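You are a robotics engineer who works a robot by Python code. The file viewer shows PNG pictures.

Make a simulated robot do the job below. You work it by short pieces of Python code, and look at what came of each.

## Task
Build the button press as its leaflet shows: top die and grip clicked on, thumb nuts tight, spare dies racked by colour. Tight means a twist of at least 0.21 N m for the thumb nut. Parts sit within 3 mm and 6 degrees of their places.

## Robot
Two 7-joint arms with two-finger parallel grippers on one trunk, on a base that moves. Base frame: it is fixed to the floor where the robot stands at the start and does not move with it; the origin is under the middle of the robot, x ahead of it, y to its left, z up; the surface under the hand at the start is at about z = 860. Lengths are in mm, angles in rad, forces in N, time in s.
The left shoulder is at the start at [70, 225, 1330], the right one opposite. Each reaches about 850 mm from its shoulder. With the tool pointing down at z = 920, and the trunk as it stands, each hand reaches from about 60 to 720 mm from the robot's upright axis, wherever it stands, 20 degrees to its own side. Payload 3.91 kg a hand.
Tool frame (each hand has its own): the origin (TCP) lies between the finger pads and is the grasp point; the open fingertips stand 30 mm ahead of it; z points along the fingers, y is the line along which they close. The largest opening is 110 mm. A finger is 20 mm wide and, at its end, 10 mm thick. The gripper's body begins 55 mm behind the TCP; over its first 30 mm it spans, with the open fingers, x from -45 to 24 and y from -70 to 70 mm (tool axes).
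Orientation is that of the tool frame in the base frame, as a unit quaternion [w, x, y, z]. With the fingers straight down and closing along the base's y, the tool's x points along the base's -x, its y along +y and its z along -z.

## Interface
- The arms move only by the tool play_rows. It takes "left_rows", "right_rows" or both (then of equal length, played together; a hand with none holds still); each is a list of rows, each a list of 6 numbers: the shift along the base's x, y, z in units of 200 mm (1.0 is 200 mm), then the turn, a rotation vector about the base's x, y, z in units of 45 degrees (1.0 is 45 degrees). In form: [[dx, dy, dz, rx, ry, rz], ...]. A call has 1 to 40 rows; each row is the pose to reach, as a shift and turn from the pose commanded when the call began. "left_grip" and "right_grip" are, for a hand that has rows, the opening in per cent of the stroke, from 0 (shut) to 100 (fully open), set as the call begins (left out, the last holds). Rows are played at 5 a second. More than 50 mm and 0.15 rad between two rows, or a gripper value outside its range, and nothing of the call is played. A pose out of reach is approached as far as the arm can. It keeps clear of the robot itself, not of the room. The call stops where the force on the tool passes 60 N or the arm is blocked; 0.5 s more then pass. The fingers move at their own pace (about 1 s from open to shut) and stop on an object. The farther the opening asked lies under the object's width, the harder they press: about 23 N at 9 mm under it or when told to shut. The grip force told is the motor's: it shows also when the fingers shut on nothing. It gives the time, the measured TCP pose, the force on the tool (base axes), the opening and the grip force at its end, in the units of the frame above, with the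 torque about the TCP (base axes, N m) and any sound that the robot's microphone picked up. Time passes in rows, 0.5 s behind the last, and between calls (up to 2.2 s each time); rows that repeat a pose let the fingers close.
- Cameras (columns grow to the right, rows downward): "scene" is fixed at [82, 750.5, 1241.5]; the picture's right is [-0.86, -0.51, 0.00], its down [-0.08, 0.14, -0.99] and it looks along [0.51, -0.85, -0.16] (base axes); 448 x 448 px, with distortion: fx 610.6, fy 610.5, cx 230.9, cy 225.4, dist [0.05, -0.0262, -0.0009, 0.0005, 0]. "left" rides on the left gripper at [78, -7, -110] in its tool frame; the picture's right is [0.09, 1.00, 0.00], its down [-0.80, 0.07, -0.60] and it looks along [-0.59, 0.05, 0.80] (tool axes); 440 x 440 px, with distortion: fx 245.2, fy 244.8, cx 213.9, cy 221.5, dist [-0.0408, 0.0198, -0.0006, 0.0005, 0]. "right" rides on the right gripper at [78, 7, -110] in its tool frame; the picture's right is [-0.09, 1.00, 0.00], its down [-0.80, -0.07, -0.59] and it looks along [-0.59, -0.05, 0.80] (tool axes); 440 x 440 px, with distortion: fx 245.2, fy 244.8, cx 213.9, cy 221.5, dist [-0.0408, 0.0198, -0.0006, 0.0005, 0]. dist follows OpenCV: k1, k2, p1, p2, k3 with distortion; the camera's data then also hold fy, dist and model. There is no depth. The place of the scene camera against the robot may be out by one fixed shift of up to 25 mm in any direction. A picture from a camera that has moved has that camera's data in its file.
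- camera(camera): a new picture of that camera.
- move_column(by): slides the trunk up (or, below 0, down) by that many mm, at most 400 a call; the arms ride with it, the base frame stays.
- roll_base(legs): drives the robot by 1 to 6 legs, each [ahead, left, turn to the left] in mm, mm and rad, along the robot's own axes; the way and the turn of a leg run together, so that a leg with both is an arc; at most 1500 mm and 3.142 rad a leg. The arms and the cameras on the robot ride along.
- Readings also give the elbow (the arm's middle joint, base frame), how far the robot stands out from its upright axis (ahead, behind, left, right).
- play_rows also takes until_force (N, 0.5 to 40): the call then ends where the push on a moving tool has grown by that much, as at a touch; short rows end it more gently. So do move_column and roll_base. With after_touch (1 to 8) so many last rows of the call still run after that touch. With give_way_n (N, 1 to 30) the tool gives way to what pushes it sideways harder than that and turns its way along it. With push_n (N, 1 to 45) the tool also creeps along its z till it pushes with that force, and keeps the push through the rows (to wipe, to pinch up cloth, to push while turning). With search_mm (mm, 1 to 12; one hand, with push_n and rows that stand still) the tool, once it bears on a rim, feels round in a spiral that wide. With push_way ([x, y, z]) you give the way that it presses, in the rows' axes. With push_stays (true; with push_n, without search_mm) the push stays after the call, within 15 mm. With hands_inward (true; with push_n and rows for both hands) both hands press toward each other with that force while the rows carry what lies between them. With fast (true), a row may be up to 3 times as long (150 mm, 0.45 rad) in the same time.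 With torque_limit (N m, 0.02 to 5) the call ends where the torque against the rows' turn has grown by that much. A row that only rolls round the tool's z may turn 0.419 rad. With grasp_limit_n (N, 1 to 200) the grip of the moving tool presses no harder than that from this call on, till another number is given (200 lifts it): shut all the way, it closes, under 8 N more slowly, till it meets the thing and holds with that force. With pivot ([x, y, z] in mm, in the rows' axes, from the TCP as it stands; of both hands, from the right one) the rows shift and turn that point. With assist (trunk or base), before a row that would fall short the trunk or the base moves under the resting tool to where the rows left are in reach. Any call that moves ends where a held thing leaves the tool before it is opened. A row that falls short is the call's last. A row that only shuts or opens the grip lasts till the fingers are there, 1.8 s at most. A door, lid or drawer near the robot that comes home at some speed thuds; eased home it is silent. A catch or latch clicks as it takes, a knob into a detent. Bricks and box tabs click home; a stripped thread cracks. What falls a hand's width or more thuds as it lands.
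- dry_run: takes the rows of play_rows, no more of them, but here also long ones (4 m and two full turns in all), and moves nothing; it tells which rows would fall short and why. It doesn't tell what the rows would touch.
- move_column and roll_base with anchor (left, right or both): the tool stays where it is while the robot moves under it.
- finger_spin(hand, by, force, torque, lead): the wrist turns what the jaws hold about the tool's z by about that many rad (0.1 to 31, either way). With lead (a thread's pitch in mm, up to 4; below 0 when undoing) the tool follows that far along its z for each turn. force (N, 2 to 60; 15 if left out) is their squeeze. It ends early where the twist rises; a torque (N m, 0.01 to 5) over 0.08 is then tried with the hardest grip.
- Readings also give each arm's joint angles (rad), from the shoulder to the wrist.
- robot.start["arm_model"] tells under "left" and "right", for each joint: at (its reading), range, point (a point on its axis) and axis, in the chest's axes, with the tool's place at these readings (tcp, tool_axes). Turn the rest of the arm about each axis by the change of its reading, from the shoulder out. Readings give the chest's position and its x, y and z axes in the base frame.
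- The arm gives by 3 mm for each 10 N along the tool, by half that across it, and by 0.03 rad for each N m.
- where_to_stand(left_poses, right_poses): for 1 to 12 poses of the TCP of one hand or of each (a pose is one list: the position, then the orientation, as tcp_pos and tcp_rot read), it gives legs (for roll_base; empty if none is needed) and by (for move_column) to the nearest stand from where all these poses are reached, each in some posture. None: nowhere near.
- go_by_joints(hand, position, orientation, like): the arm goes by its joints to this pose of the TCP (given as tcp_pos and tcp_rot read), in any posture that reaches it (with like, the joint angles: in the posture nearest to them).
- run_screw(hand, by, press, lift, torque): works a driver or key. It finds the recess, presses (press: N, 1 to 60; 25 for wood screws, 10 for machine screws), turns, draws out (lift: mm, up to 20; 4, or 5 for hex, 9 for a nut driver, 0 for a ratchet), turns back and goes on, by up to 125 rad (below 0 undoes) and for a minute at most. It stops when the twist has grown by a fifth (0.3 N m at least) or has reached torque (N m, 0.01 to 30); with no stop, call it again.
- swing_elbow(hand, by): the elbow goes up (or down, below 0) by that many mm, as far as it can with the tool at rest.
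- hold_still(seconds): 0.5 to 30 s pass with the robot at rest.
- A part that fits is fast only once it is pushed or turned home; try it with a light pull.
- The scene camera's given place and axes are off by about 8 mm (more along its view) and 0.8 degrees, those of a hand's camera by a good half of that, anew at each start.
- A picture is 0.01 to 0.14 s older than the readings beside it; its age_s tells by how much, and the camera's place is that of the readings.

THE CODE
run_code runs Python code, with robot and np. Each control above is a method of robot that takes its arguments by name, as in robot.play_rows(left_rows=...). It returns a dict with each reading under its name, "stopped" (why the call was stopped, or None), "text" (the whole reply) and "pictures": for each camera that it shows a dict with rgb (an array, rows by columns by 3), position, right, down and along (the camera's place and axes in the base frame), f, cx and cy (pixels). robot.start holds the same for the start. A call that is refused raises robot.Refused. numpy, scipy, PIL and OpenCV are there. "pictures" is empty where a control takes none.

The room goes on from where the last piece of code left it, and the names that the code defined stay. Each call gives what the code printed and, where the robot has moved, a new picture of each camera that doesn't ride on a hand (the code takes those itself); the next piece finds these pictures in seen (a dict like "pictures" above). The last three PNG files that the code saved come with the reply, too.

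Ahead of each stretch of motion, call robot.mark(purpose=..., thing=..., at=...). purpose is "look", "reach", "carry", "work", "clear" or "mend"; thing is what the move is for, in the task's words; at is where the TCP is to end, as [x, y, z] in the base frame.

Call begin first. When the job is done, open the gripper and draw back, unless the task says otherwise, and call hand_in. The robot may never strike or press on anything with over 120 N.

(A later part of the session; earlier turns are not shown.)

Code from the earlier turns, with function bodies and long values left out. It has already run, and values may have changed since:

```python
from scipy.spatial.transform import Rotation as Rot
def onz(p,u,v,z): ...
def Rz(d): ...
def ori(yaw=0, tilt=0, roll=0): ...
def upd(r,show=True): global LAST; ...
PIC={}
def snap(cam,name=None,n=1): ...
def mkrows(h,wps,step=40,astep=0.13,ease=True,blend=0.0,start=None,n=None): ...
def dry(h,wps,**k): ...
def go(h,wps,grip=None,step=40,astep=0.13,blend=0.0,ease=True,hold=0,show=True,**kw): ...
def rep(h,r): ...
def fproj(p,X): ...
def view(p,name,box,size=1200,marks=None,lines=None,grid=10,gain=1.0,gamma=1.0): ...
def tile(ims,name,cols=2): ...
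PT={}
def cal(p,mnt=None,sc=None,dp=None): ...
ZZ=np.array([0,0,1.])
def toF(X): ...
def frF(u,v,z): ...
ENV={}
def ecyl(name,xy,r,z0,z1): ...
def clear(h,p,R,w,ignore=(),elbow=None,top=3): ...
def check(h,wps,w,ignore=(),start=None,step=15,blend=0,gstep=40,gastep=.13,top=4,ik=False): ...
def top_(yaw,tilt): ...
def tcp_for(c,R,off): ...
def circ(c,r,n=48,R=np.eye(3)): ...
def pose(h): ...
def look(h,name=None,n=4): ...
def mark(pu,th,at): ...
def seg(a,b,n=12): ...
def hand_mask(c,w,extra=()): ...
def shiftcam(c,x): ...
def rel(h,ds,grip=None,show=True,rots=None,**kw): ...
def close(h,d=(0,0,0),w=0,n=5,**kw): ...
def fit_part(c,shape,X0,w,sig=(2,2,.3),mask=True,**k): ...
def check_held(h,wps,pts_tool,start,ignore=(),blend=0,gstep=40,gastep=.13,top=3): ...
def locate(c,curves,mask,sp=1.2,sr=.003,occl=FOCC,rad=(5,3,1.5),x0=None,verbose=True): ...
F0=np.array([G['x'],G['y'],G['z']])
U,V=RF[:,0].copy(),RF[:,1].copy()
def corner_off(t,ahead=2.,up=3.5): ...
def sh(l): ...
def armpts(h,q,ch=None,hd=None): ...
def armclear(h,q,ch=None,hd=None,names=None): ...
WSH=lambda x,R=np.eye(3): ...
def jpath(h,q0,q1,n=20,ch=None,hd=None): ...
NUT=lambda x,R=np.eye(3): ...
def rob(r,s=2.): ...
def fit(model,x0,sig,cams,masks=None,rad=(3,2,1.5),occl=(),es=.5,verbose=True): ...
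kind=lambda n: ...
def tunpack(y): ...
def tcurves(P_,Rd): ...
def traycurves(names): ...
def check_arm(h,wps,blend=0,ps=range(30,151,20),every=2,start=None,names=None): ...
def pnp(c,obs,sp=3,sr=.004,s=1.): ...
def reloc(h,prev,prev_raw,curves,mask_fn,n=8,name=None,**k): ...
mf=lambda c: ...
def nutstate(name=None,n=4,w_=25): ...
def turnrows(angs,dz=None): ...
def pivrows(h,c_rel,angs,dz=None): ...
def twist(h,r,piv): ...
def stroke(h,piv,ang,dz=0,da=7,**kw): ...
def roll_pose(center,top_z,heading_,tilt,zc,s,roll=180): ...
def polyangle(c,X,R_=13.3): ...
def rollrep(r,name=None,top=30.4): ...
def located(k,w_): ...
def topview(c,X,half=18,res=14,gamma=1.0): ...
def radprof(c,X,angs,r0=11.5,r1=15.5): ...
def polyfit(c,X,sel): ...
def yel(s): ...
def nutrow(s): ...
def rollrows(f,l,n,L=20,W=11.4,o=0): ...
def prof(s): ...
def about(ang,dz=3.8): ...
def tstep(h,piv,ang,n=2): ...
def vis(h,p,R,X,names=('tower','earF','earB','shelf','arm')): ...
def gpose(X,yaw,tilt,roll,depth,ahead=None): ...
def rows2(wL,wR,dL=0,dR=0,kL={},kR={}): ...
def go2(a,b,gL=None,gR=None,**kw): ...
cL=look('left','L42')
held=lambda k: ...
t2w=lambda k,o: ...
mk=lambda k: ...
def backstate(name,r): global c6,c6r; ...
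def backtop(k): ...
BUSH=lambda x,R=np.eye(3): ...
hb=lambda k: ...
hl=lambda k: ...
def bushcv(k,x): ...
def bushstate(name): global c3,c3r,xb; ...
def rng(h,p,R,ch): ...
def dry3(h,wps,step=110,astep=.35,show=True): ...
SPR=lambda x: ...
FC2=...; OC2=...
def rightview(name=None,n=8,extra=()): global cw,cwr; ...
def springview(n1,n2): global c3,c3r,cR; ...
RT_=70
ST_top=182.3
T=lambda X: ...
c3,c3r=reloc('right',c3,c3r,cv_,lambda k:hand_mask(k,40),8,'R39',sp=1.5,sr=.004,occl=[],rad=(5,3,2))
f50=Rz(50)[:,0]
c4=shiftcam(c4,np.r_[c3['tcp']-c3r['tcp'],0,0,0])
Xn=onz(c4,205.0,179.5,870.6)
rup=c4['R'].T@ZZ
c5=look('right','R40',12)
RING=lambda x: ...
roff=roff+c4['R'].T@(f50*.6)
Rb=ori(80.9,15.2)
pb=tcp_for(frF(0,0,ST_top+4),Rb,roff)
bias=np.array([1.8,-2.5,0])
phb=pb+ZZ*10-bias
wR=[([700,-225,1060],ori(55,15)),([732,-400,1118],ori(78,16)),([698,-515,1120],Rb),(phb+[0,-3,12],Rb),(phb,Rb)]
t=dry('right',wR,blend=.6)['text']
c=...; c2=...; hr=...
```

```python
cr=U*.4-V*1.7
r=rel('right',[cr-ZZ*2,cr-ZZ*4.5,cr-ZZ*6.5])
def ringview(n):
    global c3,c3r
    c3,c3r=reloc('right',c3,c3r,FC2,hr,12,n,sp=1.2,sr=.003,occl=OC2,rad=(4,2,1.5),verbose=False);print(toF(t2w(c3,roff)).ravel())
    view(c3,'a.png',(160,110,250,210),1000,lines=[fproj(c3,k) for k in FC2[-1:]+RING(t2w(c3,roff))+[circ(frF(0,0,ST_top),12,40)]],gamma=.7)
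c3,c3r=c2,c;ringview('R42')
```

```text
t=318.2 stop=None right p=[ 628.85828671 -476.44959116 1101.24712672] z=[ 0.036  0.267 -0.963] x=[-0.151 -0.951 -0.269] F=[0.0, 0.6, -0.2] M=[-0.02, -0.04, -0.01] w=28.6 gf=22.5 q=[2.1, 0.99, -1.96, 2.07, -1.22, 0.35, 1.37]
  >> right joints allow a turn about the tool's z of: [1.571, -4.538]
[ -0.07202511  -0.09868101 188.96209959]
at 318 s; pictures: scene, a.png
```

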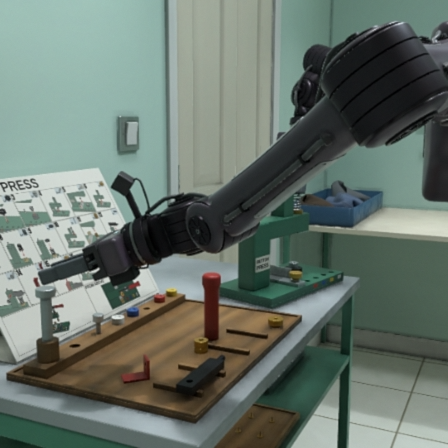

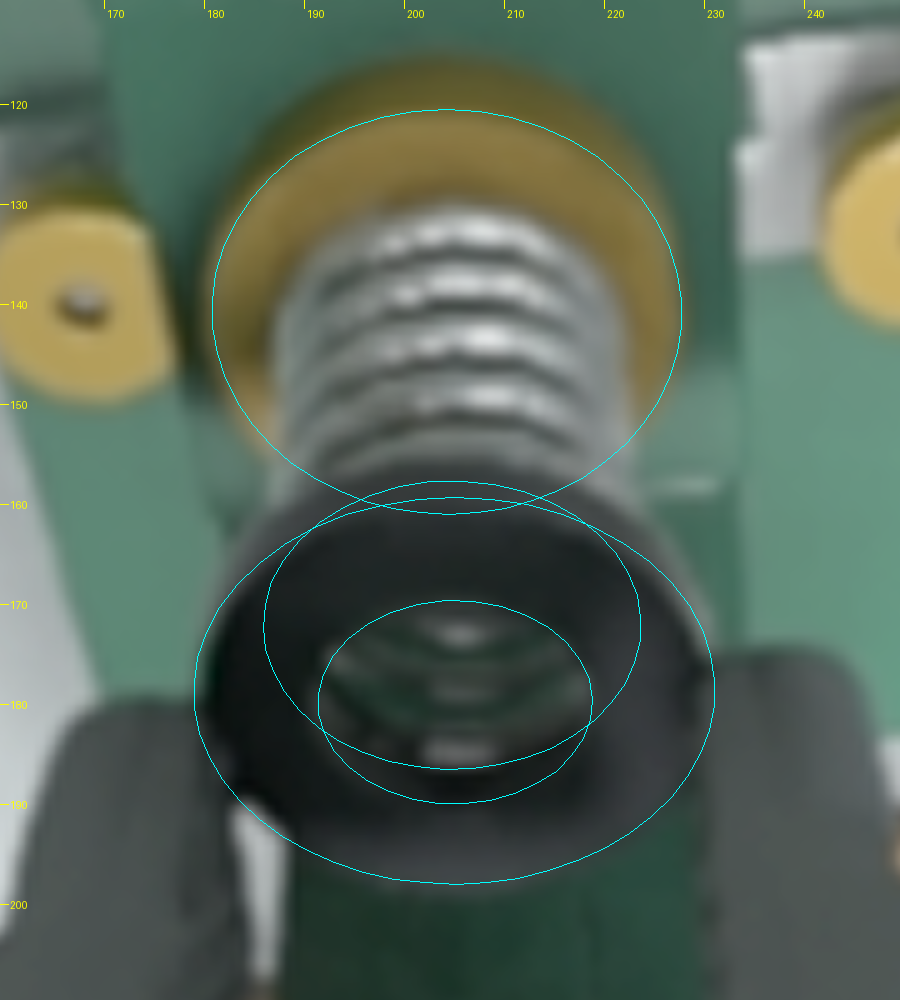

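```python
r=rel('right',[-ZZ*1.6,-ZZ*3.2,-ZZ*3.2,-ZZ*3.2])
if r['right_ft_force'][2]<1.0: r=rel('right',[-ZZ*1.4]*3)
ringview('R43')
```

```text
t=319.1 stop=None right p=[ 628.00831401 -477.18891292 1098.16524529] z=[ 0.036  0.267 -0.963] x=[-0.151 -0.951 -0.27 ] F=[0.4, 0.9, -0.4] M=[-0.03, -0.03, 0.01] w=28.6 gf=22.8 q=[2.1, 0.99, -1.96, 2.08, -1.21, 0.34, 1.37]
  >> right joints allow a turn about the tool's z of: [1.571, -4.538]
t=320.0 stop=None right p=[ 628.4325961  -477.14081168 1096.41334321] z=[ 0.038  0.265 -0.963] x=[-0.151 -0.952 -0.268] F=[0.2, -1.0, 1.1] M=[-0.04, 0.0, 0.0] w=28.6 gf=23.2 q=[2.09, 0.99, -1.96, 2.07, -1.21, 0.34, 1.37]
  >> right joints allow a turn about the tool's z of: [1.571, -4.538]
[ -0.03988605  -0.93159432 185.19472022]
at 320 s; pictures: scene, a.png
```

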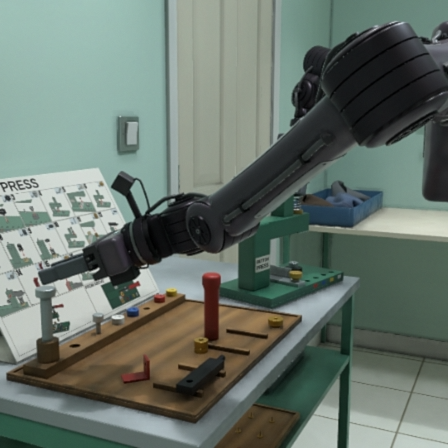

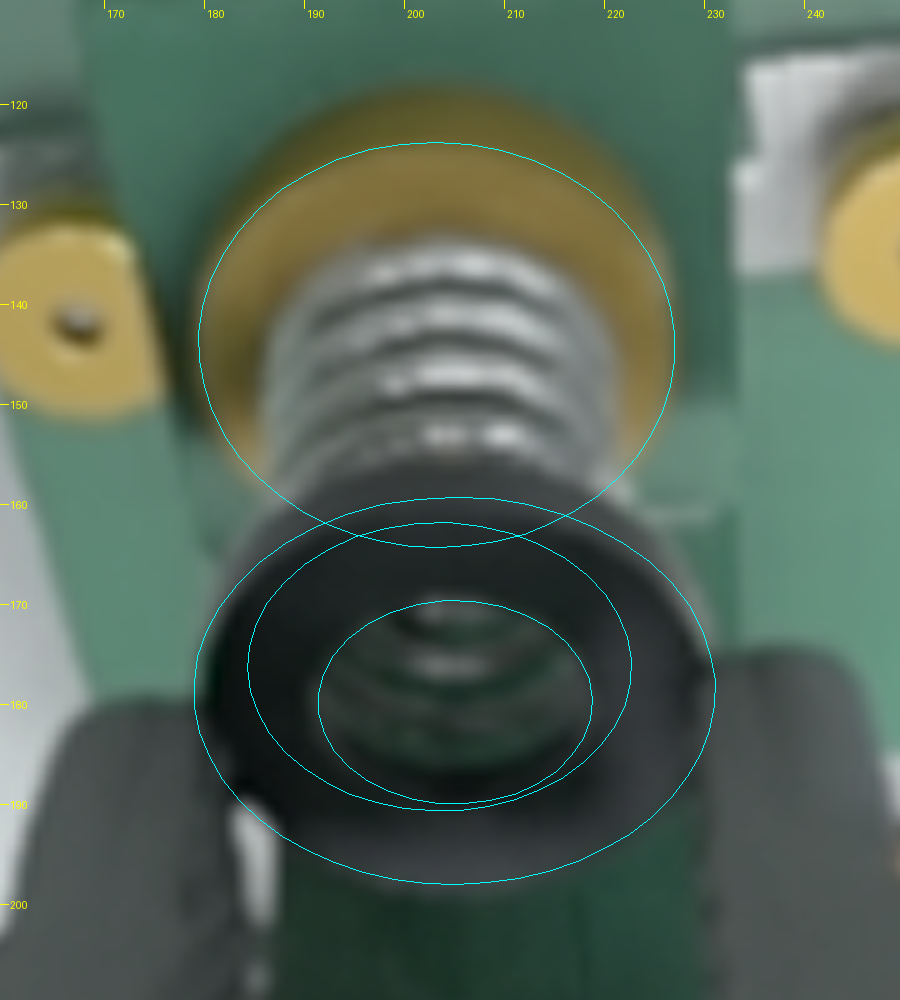

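```python
r=rel('right',[V*1.0]*3)
ringview('R44')
```

```text
t=320.6 stop=None right p=[ 629.03975074 -477.22275248 1097.5820392 ] z=[ 0.036  0.265 -0.963] x=[-0.151 -0.952 -0.268] F=[0.6, -0.6, 1.6] M=[0.0, 0.0, 0.02] w=28.6 gf=23.0 q=[2.09, 0.99, -1.96, 2.07, -1.21, 0.34, 1.37]
  >> right joints allow a turn about the tool's z of: [1.571, -4.363]
[  0.19994443  -0.04494451 185.75865867]
at 321 s; pictures: scene, a.png
```

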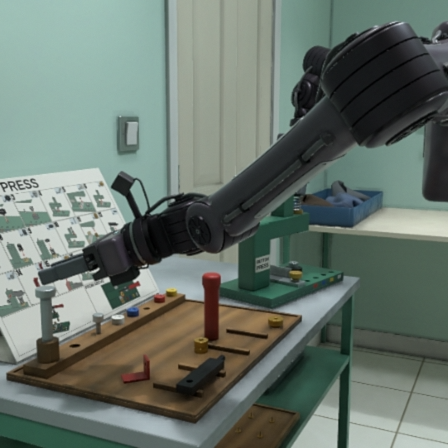

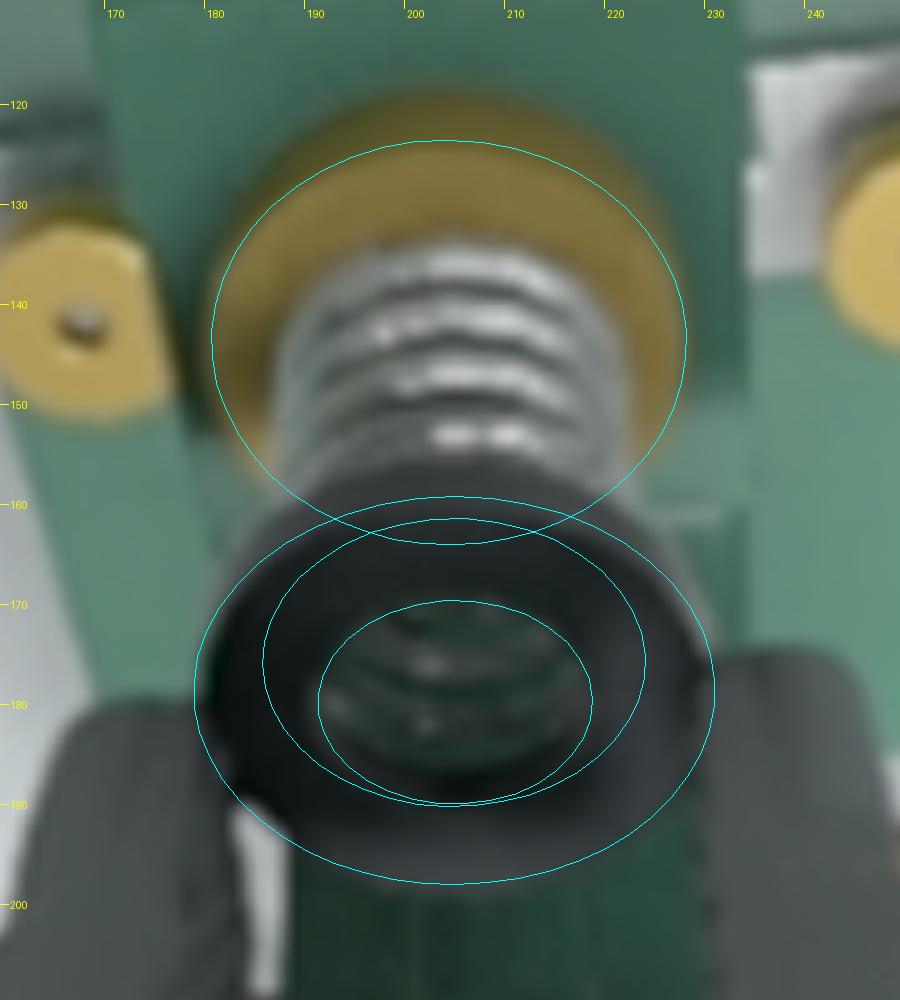

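```python
p,R=pose('right');pw=frF(106,0,250)+[-2,2,0];Rw=ori(81,25)
wR=[(p+ZZ*14+U*2,R),(pw,Rw)];dry('right',wR,blend=.4)
mark('clear','black ring',pw)
rows=[[0.]*6]*5+mkrows('right',wR,step=30,blend=.3);r=robot.play_rows(right_rows=rows,right_grip=48/1.1);upd(r,False);rep('right',r)
cR=rightview('R45',16)
x=fit(lambda x:[circ(frF(x[0],x[1],x[2]),16.1,48)[::1],circ(frF(x[0],x[1],x[2]),8.5,32)],np.array([0,0,186.]),[1,1,.5],[cR],[hand_mask(cR,48)],rad=(2,1.5));print(x)
view(cR,'a.png',(165,150,260,245),1100,lines=[fproj(cR,k) for k in FC2[-1:]+RING(frF(0,0,185.7))],gamma=.6)
```

```text
5 every row is in reach
t=323.9 stop=None right p=[ 611.16081322 -583.18771666 1131.54090775] z=[ 0.071  0.419 -0.905] x=[-0.138 -0.895 -0.425] F=[0.9, 0.4, -0.8] M=[0.02, -0.01, -0.03] w=47.9 gf=0.1 q=[2.19, 1.42, -1.92, 2.09, -1.38, 0.46, 1.0]
  >> right joints allow a turn about the tool's z of: [1.92, -4.014]
fit n 62 med 0.36 x [ -0.365  -0.18  186.129] sd [0.685 0.269 0.39 ]
[ -0.364786    -0.18032513 186.12910833]
at 324 s; pictures: scene, a.png
```

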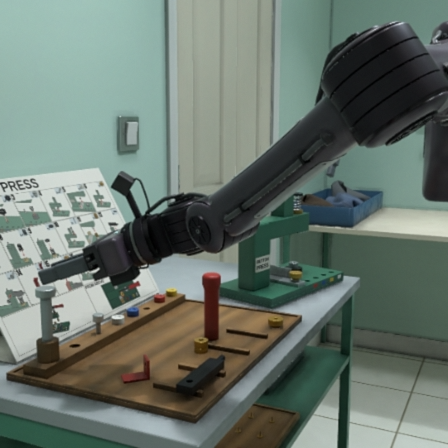

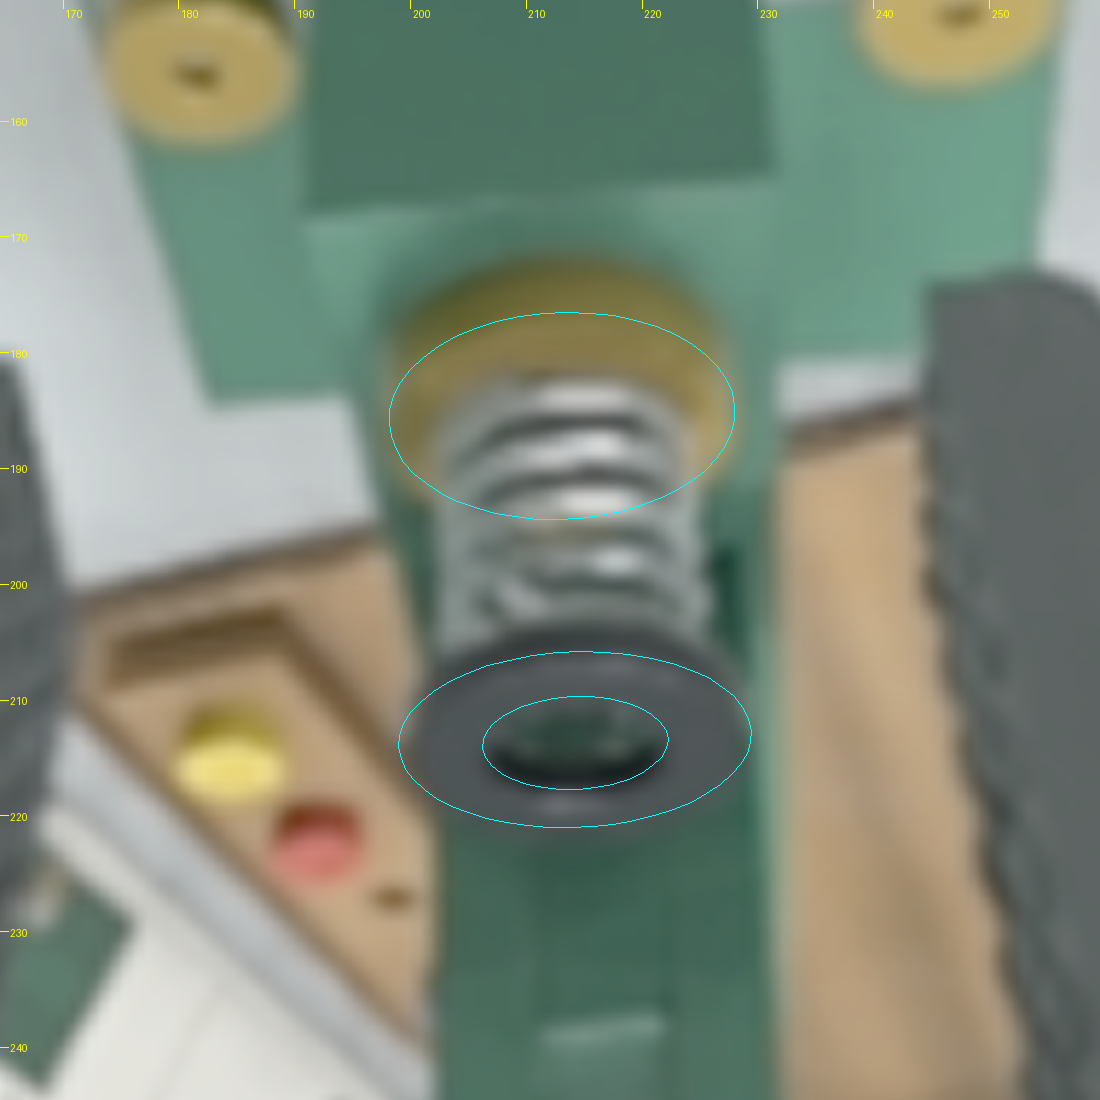

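```python
ecyl('ringP',frF(0,0,0),16.2,F0[2]+182,F0[2]+186)
c=look('left','L49',4)
RAM=lambda x:[circ(x,13.55,48)]
Xr=fit_part(c,RAM,PT['ram'].copy(),34,sig=(2,2,.5),rad=(3,2,1.5));print(Xr-PT['ram'])
pgr,Rgr=gpose(Xr,24,RT_,180,11.5,-3)
print([(y,clear('left',*gpose(frF(0,0,199),y,RT_,180,11.5,-3),w,top=2,ignore=['ringP','springP'])) for y in(0,6) for w in(27,34)])
mark('reach','ram',pgr)
r=go('left',[(pgr+ZZ*14-Rz(24)[:,0]*2,Rgr),(pgr,Rgr)],step=14,grip=40,hold=1)
c3=look('left','L50',4);Xr2=fit_part(c3,RAM,Xr.copy(),40,sig=(2,2,.3),rad=(4,2,1.5));o=c3['R'].T@(Xr2-c3['tcp']);print(o,corner_off(RT_,-3,11.5))
view(c3,'a.png',(140,130,280,270),1000,lines=[fproj(c3,k) for k in RAM(Xr2)+[circ(Xr2-ZZ*10,13.55,40),circ(Xr2-ZZ*60,8,40)]],gamma=.8)
```

```text
fit n 48 med 0.24 x [730.676 161.844 988.8  ] sd [0.381 0.243 0.466]
[ 0.8211104  -0.48815586  0.12618223]
[(0, [(7.5, 'finger', 'earF'), (9.3, 'finger', 'earB')]), (0, [(4.1, 'finger', 'earF'), (6.0, 'finger', 'earB')]), (6, [(9.2, 'finger', 'earF'), (9.5, 'finger', 'earB')]), (6, [(6.0, 'finger', 'earF'), (6.3, 'finger', 'tower')])]
t=325.0 stop=None left p=[709.63641687 154.83331718 996.7089272 ] z=[ 0.86   0.382 -0.339] x=[0.311 0.135 0.941] F=[1.2, -0.4, 0.5] M=[-0.02, 0.0, 0.02] w=40.3 gf=0.0 q=[1.08, 1.42, -1.75, 1.84, 0.39, -0.72, -1.6]
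  >> left joints allow a turn about the tool's z of: [1.396, -4.712]
fit n 46 med 0.25 x [730.012 163.79  988.804] sd [0.28  0.179 0.286]
[ 0.1233346   0.13474405 23.37709331] [-0.21959529  0.         23.24769049]
at 325 s; pictures: scene, a.png
```

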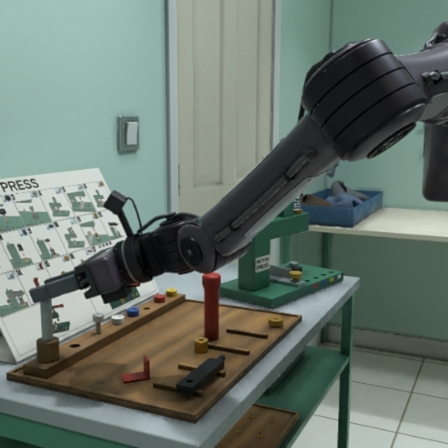

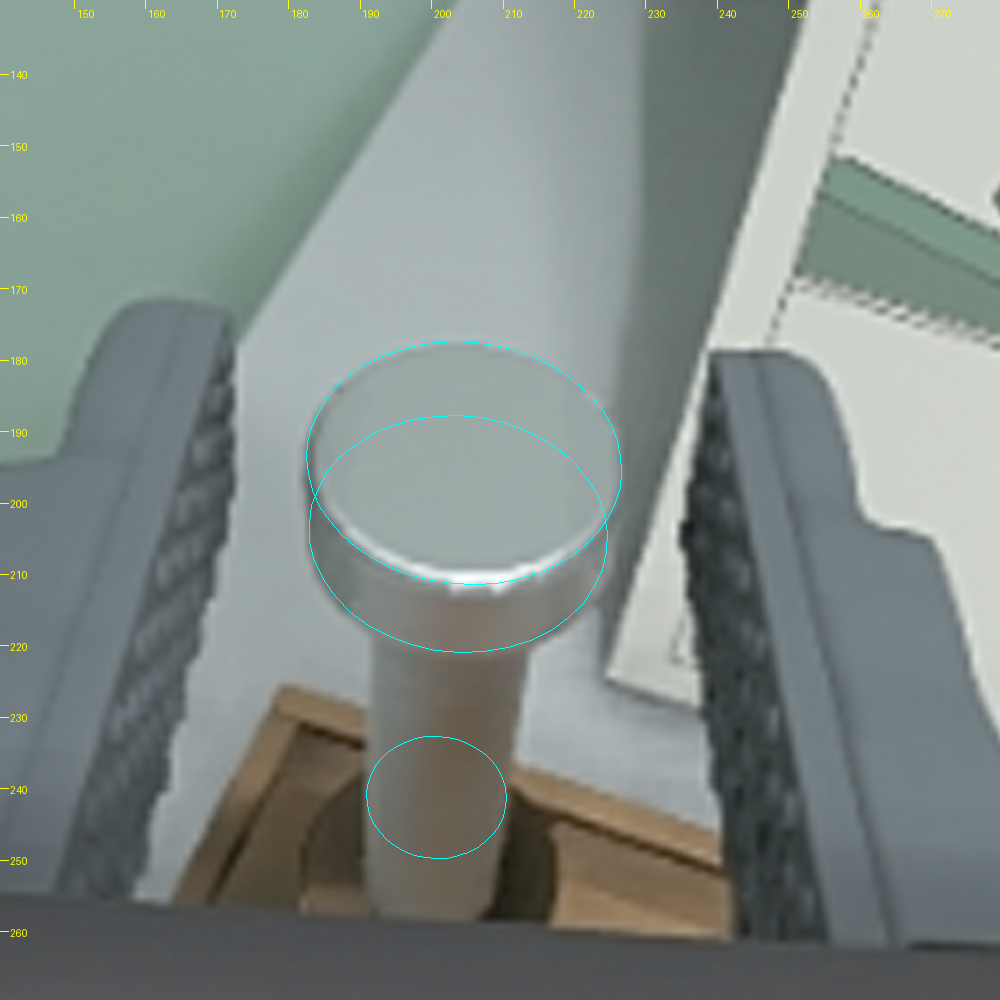

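```python
Sa=snap('scene','S_ram0',12)
r=close('left',n=5)
c4=look('left','g_ram',4);Xr3=fit_part(c4,RAM,Xr2.copy(),27,sig=(2,2,.2),rad=(3,2,1.5));moff=c4['R'].T@(Xr3-c4['tcp']);mup=c4['R'].T@ZZ;print(moff)
ENV.pop('ram',None)
mark('carry','ram',frF(0,-20,205))
r=rel('left',[ZZ*z for z in(6,18,34,50,64,72)])
c5=look('left','L51',4);Sb=cal(snap('scene','S_ram1',16))
rl=lambda k,L_=115:[circ(t2w(k,moff-mup*z),r_,32) for z,r_ in((0,13.55),(10,13.55),(60,8),(L_,8))]
tile([view(c5,None,(160,160,250,265),800,lines=[fproj(c5,k) for k in rl(c5)],gamma=.8),view(Sb,None,(10,230,100,370),1100,lines=[fproj(Sb,k) for k in rl(c5)],gamma=.8)],'a.png')
```

```text
t=326.5 stop=None left p=[709.82932485 154.70533643 996.67969589] z=[ 0.859  0.382 -0.341] x=[0.313 0.135 0.94 ] F=[-0.7, 0.0, 0.1] M=[0.02, 0.02, 0.02] w=26.9 gf=23.4 q=[1.08, 1.42, -1.75, 1.84, 0.38, -0.72, -1.59]
  >> left joints allow a turn about the tool's z of: [1.396, -4.712]
fit n 47 med 0.23 x [729.963 163.893 988.777] sd [0.222 0.165 0.195]
[ 0.12823766 -0.14434414 23.2461535 ]
t=328.1 stop=None left p=[ 709.34439326  154.84894544 1069.97699984] z=[ 0.859  0.382 -0.342] x=[0.313 0.137 0.94 ] F=[0.4, -0.9, -2.9] M=[-0.02, 0.08, -0.02] w=26.9 gf=22.9 q=[1.17, 1.54, -1.62, 1.98, 0.1, -0.75, -1.5]
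  >> left joints allow a turn about the tool's z of: [1.396, -4.363]
at 328 s; pictures: scene, a.png
```

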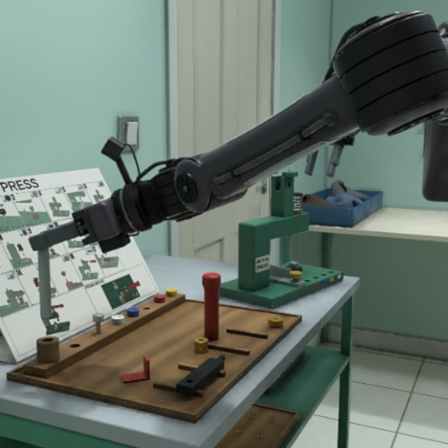

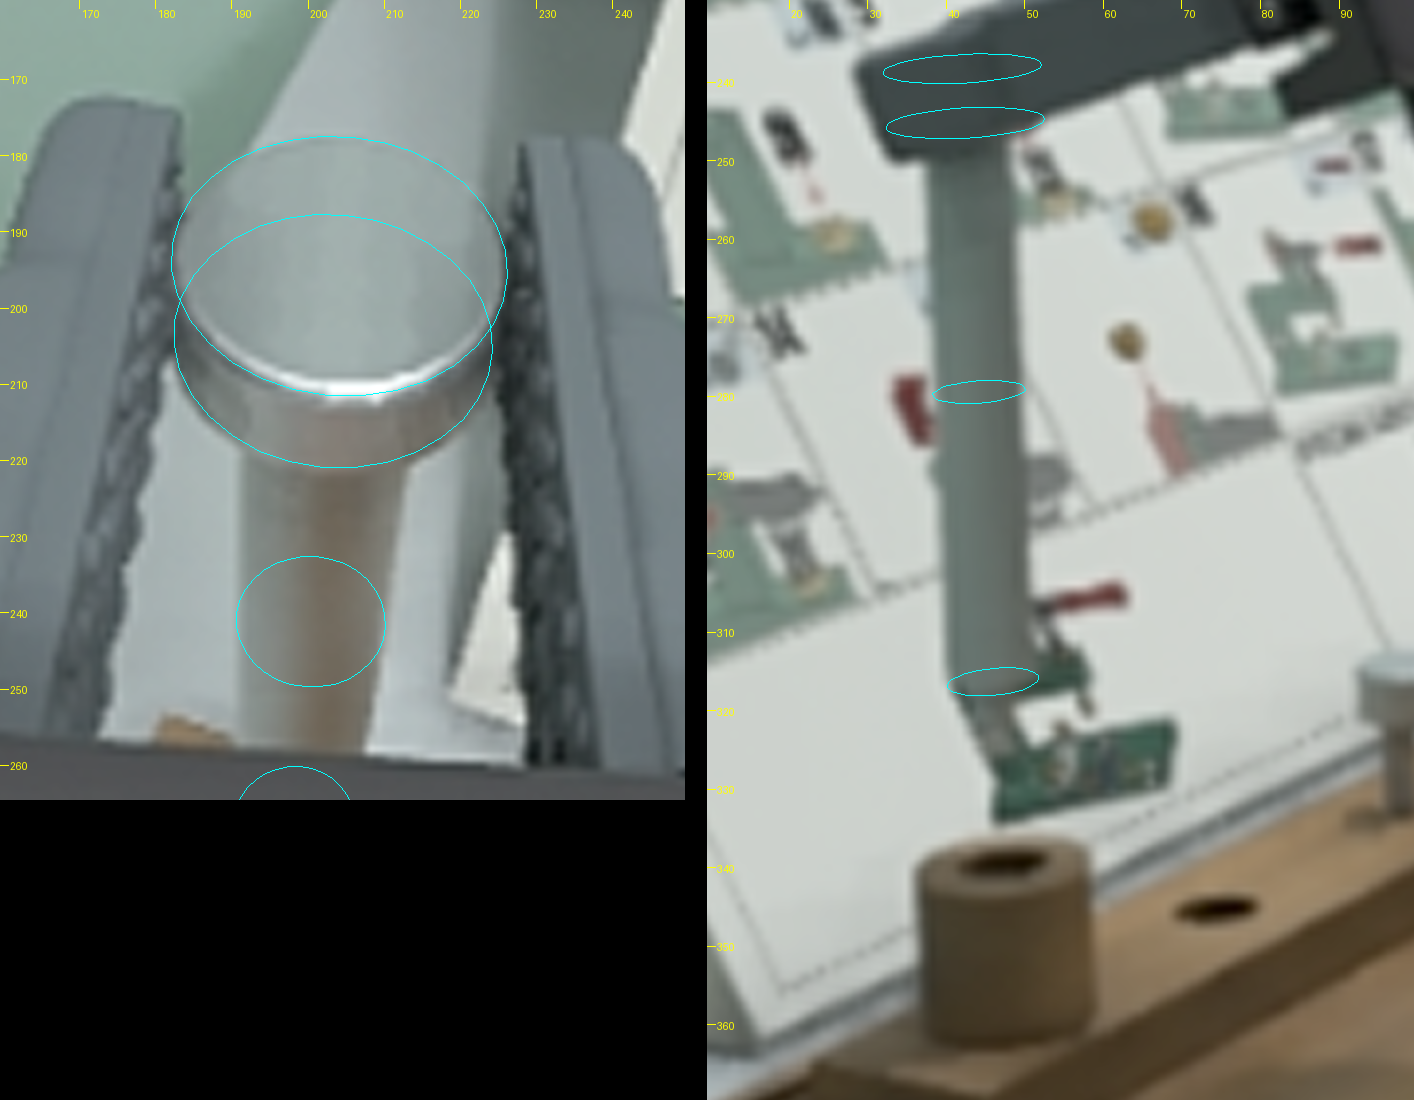

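```python
old=PIC['Sn0'];df=dict(Sb);df['rgb']=np.clip(128+1.5*(Sb['rgb'].astype(float)-PIC['S_ram0']['rgb'].astype(float)),0,255)
L=[fproj(Sb,circ(t2w(c5,moff-mup*z),r_,32)) for z,r_ in((110,8),(123,4.5))]
tile([view(Sb,None,(28,295,68,340),800,lines=L),view(df,None,(28,295,68,340),800)],'a.png')
print([ (z,fproj(Sb,t2w(c5,moff-mup*z)[None])[0].round(1)) for z in(100,110,115,120,125,130)])
```

```text
[(100, array([ 45.5, 306.3])), (110, array([ 45.8, 313. ])), (115, array([ 46. , 316.3])), (120, array([ 46.2, 319.7])), (125, array([ 46.3, 323. ])), (130, array([ 46.5, 326.3]))]
at 328 s; pictures: a.png
```

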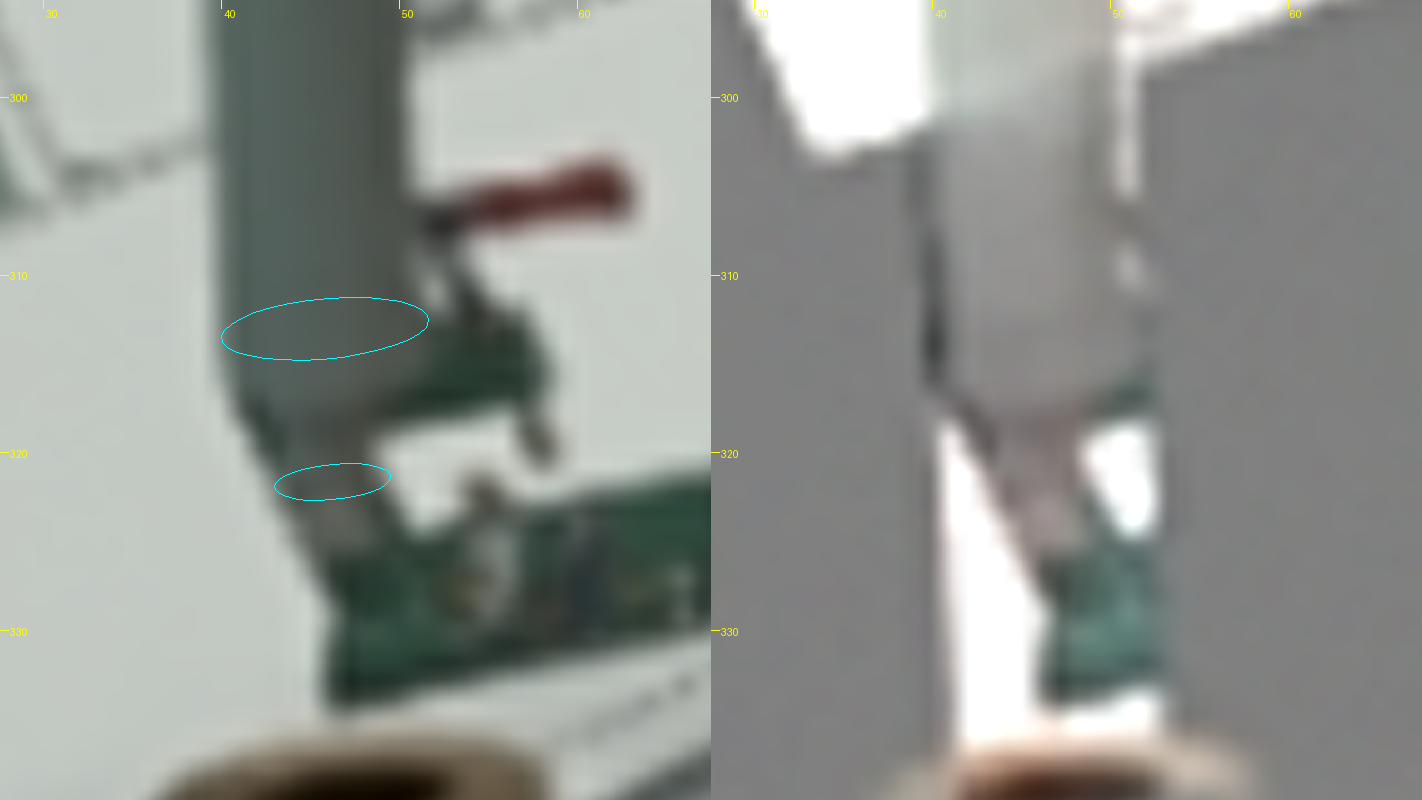

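```python
RL=125
p,R=pose('left');rpts=np.vstack([circ(moff+mup*z,r_,10,c4['R'].T) for z,r_ in((0,13.6),(-10,13.6),(-40,8),(-60,8),(-80,8),(-100,8),(-114,8),(-RL,4))])
for y in(4,-2):
    Rp=top_(y,RT_);pp=tcp_for(frF(0,0,196),Rp,moff);php=pp+ZZ*(RL-10+9)
    wL=[([700,40,1135],top_(10,RT_)),([695,-170,1205],top_(-8,RT_)),([690,-350,1220],top_(-12,RT_)),([676,-488,1222],top_(-9,RT_)),(php+ZZ*12+[6,0,0],Rp),(php,Rp)]
    check('left',wL,27,blend=.6);check_held('left',wL,rpts,start=(p,R),blend=.6);dry('left',wL+[(pp+ZZ*50,Rp),(pp,Rp),(pp-Rp[:,2]*50,Rp)],blend=.6)
print(Rp@mup)
```

```text
clear [(60.0, 'body', 'st3', [683.0, -421.0, 1221.0]), (60.1, 'finger', 'st3', [608.0, -481.0, 1209.0]), (71.8, 'finger', 'shelf', [608.0, -481.0, 1209.0]), (77.7, 'body', 'shelf', [684.0, -408.0, 1221.0])]
held [(9.0, 'ringP', [608.0, -481.0, 1209.0]), (14.0, 'springP', [608.0, -481.0, 1209.0]), (25.7, 'earB', [620.0, -482.0, 1219.0])]
25 every row is in reach
clear [(60.0, 'body', 'st3', [683.0, -421.0, 1221.0]), (60.7, 'finger', 'st3', [608.0, -479.0, 1209.0]), (72.0, 'finger', 'shelf', [608.0, -479.0, 1209.0]), (77.7, 'body', 'shelf', [684.0, -408.0, 1221.0])]
held [(9.0, 'ringP', [608.0, -479.0, 1209.0]), (14.0, 'springP', [608.0, -479.0, 1209.0]), (25.8, 'earB', [621.0, -480.0, 1219.0])]
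25 every row is in reach
[0.00165669 0.00379823 0.99999141]
at 328 s; pictures: scene
```

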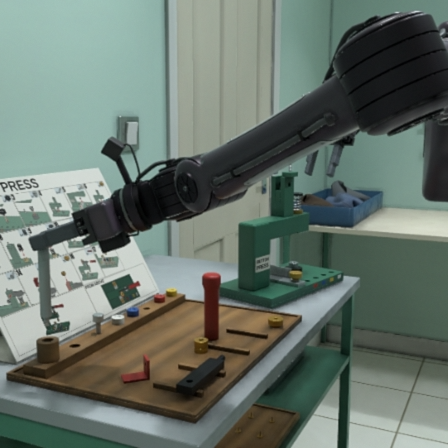

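```python
def upright(R,up): 
    a=R@up;return Rot.from_rotvec(np.cross(a,ZZ)).as_matrix()@R
Rp=upright(top_(3,RT_),mup);pp=tcp_for(frF(0,0,196),Rp,moff);php=pp+ZZ*(RL-10+9)
wL=[([700,40,1135],top_(10,RT_)),([695,-170,1205],top_(-8,RT_)),([690,-350,1220],top_(-12,RT_)),([676,-488,1222],top_(-9,RT_)),(php+ZZ*12+[6,0,0],Rp),(php,Rp)]
mark('carry','ram',pp);r=go('left',wL,blend=.6,step=36)
c=look('left','L52',4);cR=rightview('R46',16,extra=[np.vstack([circ(frF(0,0,z),17,12) for z in(150,300)])])
TW=[seg(frF(-34,v,229),frF(-69,v,229),8) for v in(17.1,7)]
rl=lambda k:[circ(t2w(k,moff-mup*z),r_,32) for z,r_ in((0,13.55),(60,8),(114,8),(RL,4))]
print(toF(t2w(c,moff)).ravel(),toF(t2w(c,moff-mup*RL)).ravel())
tile([view(c,None,(40,60,340,280),1100,lines=[fproj(c,k) for k in FC2+TW+rl(c)],gamma=.8,grid=20),view(cR,None,(175,180,255,265),800,lines=[fproj(cR,k) for k in RING(frF(0,0,185.9))+rl(c)[2:]],gamma=.6)],'a.png')
```

```text
t=336.8 stop=None left p=[ 607.32051131 -481.84343814 1208.37622153] z=[ 0.938  0.054 -0.343] x=[0.343 0.014 0.939] F=[0.9, 0.4, -1.9] M=[-0.05, 0.02, 0.0] w=26.9 gf=22.7 q=[1.04, -0.21, -1.25, 1.85, -0.56, -2.02, -1.4]
  >> left joints allow a turn about the tool's z of: [1.571, -0.873]
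[  1.08216624  -0.78736891 318.8436329 ] [  0.98449834  -1.19034138 193.8443206 ]
at 337 s; pictures: scene
```

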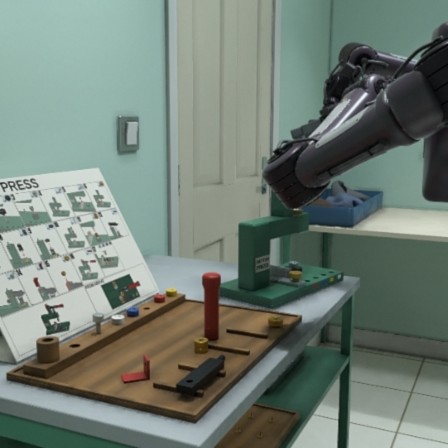

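View /workdir/runs/start0/a.png

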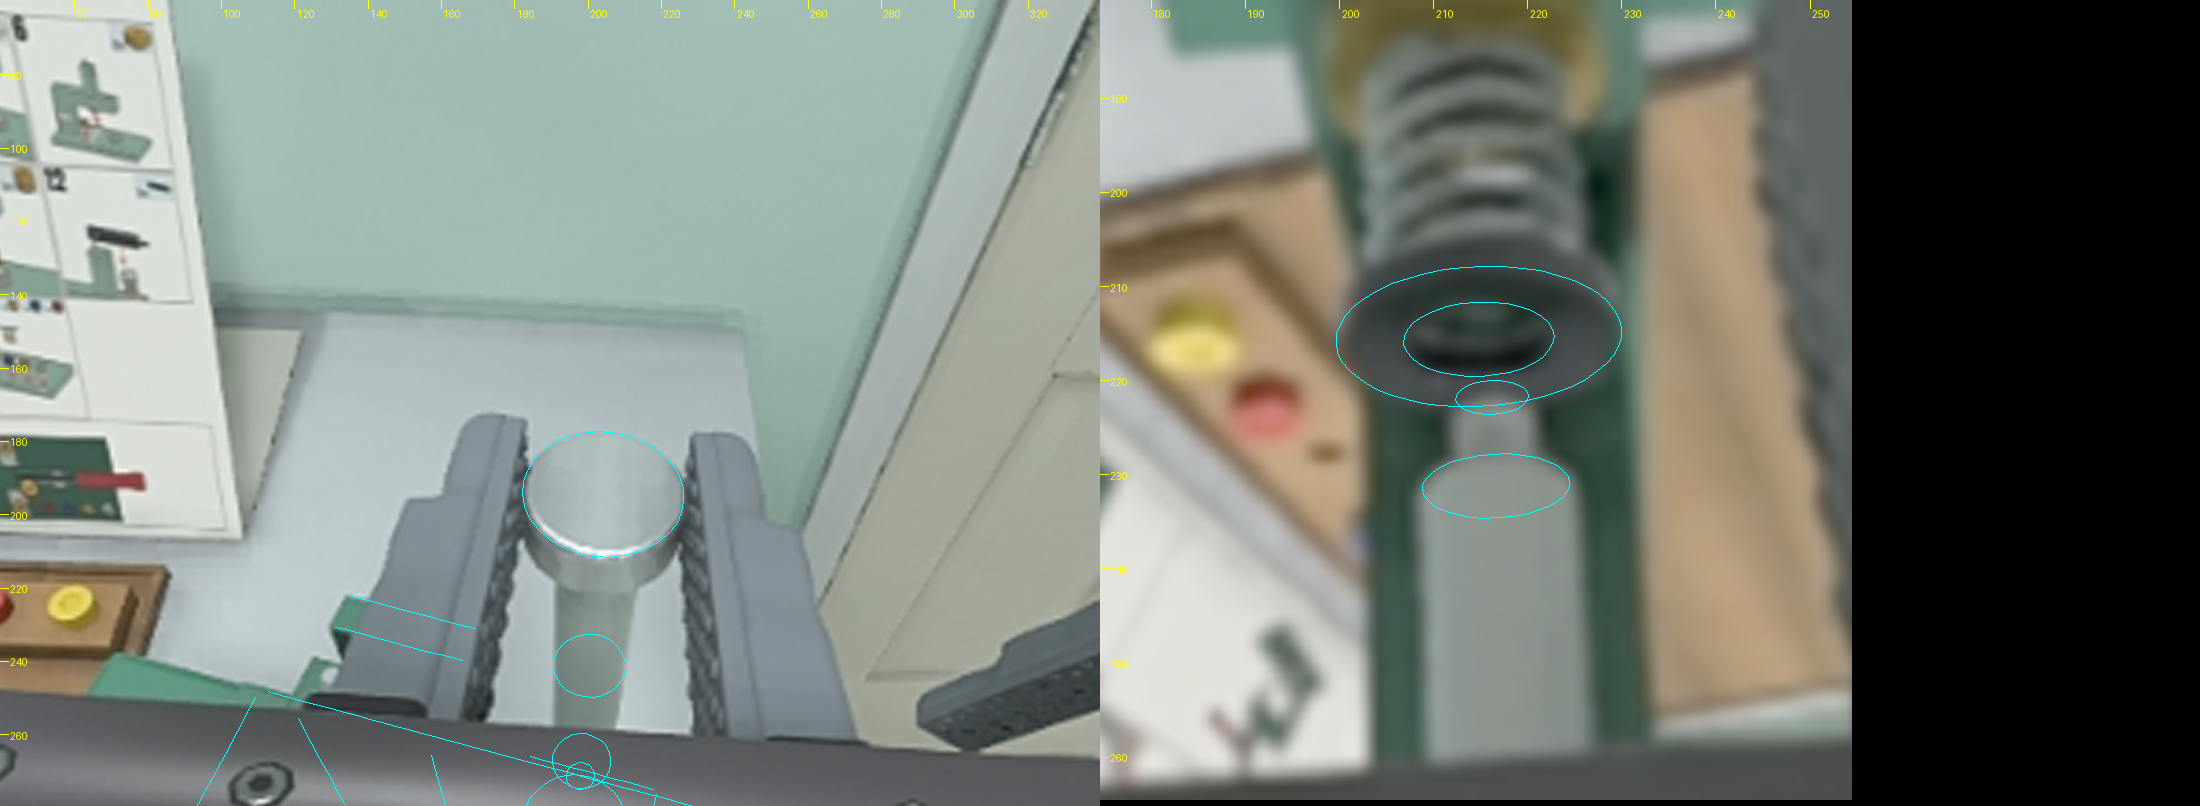

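```python
cr=-U*1.8+V*1.5
r=rel('left',[cr-ZZ*3,cr-ZZ*7,cr-ZZ*11,cr-ZZ*15])
TW=[seg(frF(-35,v,229),frF(-68.6,v,229),8) for v in(17.1,7)]+[seg(frF(-69.6,7.5,229),frF(-69.6,16.6,229),6)]
def ramview(n1,n2,bias=np.array([-.9,-.8,0])):
    global cL,cR
    cL=shiftcam(look('left',n1,4),np.r_[bias,0,0,0]);cR=rightview(n2,16,extra=[np.vstack([circ(frF(0,0,z),17,12) for z in(150,300)])])
    print(toF(t2w(cL,moff)).ravel(),toF(t2w(cL,moff-mup*114)).ravel())
    tile([view(cL,None,(95,190,225,265),1100,lines=[fproj(cL,k) for k in FC2+TW+rl(cL)],gamma=.8),view(cR,None,(190,195,240,250),750,lines=[fproj(cR,k) for k in RING(frF(0,0,185.9))+rl(cL)[2:]],gamma=.6)],'a.png',1)
ramview('L53','R47')
```

```text
t=337.9 stop=None left p=[ 609.87099341 -480.39363968 1194.27121365] z=[ 0.938  0.054 -0.343] x=[0.342 0.013 0.939] F=[-0.1, -0.7, -2.9] M=[-0.01, 0.09, 0.01] w=26.9 gf=22.9 q=[1.03, -0.18, -1.28, 1.85, -0.56, -2.0, -1.36]
  >> left joints allow a turn about the tool's z of: [1.745, -0.873]
[ -0.19564236   1.28238125 304.66546383] [ -0.42088185   1.03665306 190.66595118]
at 338 s; pictures: scene, a.png
```

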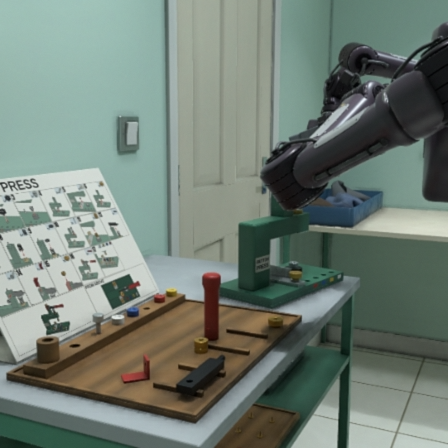

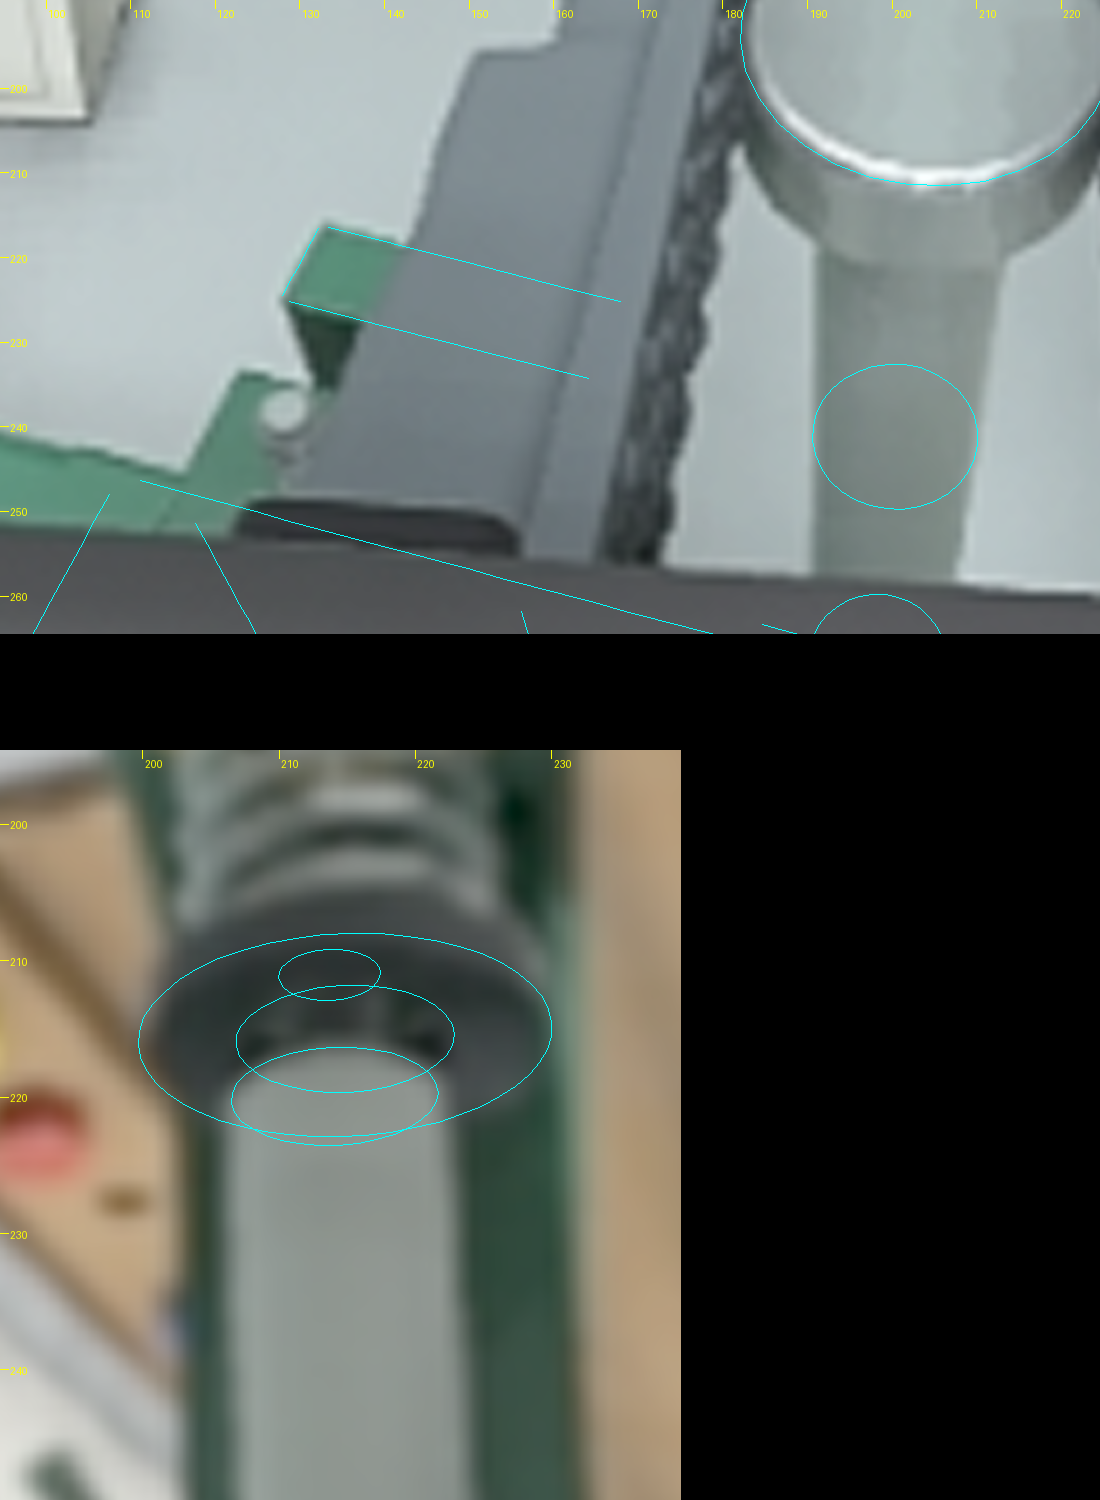

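```python
cr=U*.3-V*1.0
zs=[1.5,3,4.5,6,8,11,15,20,25,30,35,38,41,44,48,53,58,63,68,73,78,83,88,93,97,100,103,106]
r=rel('left',[cr-ZZ*z for z in zs],until_force=5)
ramview('L54','R48')
```

```text
t=343.8 stop=None left p=[ 608.95237441 -480.30848077 1088.8610405 ] z=[ 0.939  0.054 -0.339] x=[0.338 0.015 0.941] F=[0.5, 0.0, 2.1] M=[-0.05, -0.08, -0.05] w=26.9 gf=23.3 q=[1.06, -0.11, -1.55, 1.78, -0.54, -1.9, -1.09]
  >> left joints allow a turn about the tool's z of: [2.269, -0.524]
[  0.32477612  -0.01615217 199.72923855] [ 0.25280957  0.18545431 85.72943953]
at 344 s; pictures: scene, a.png
```

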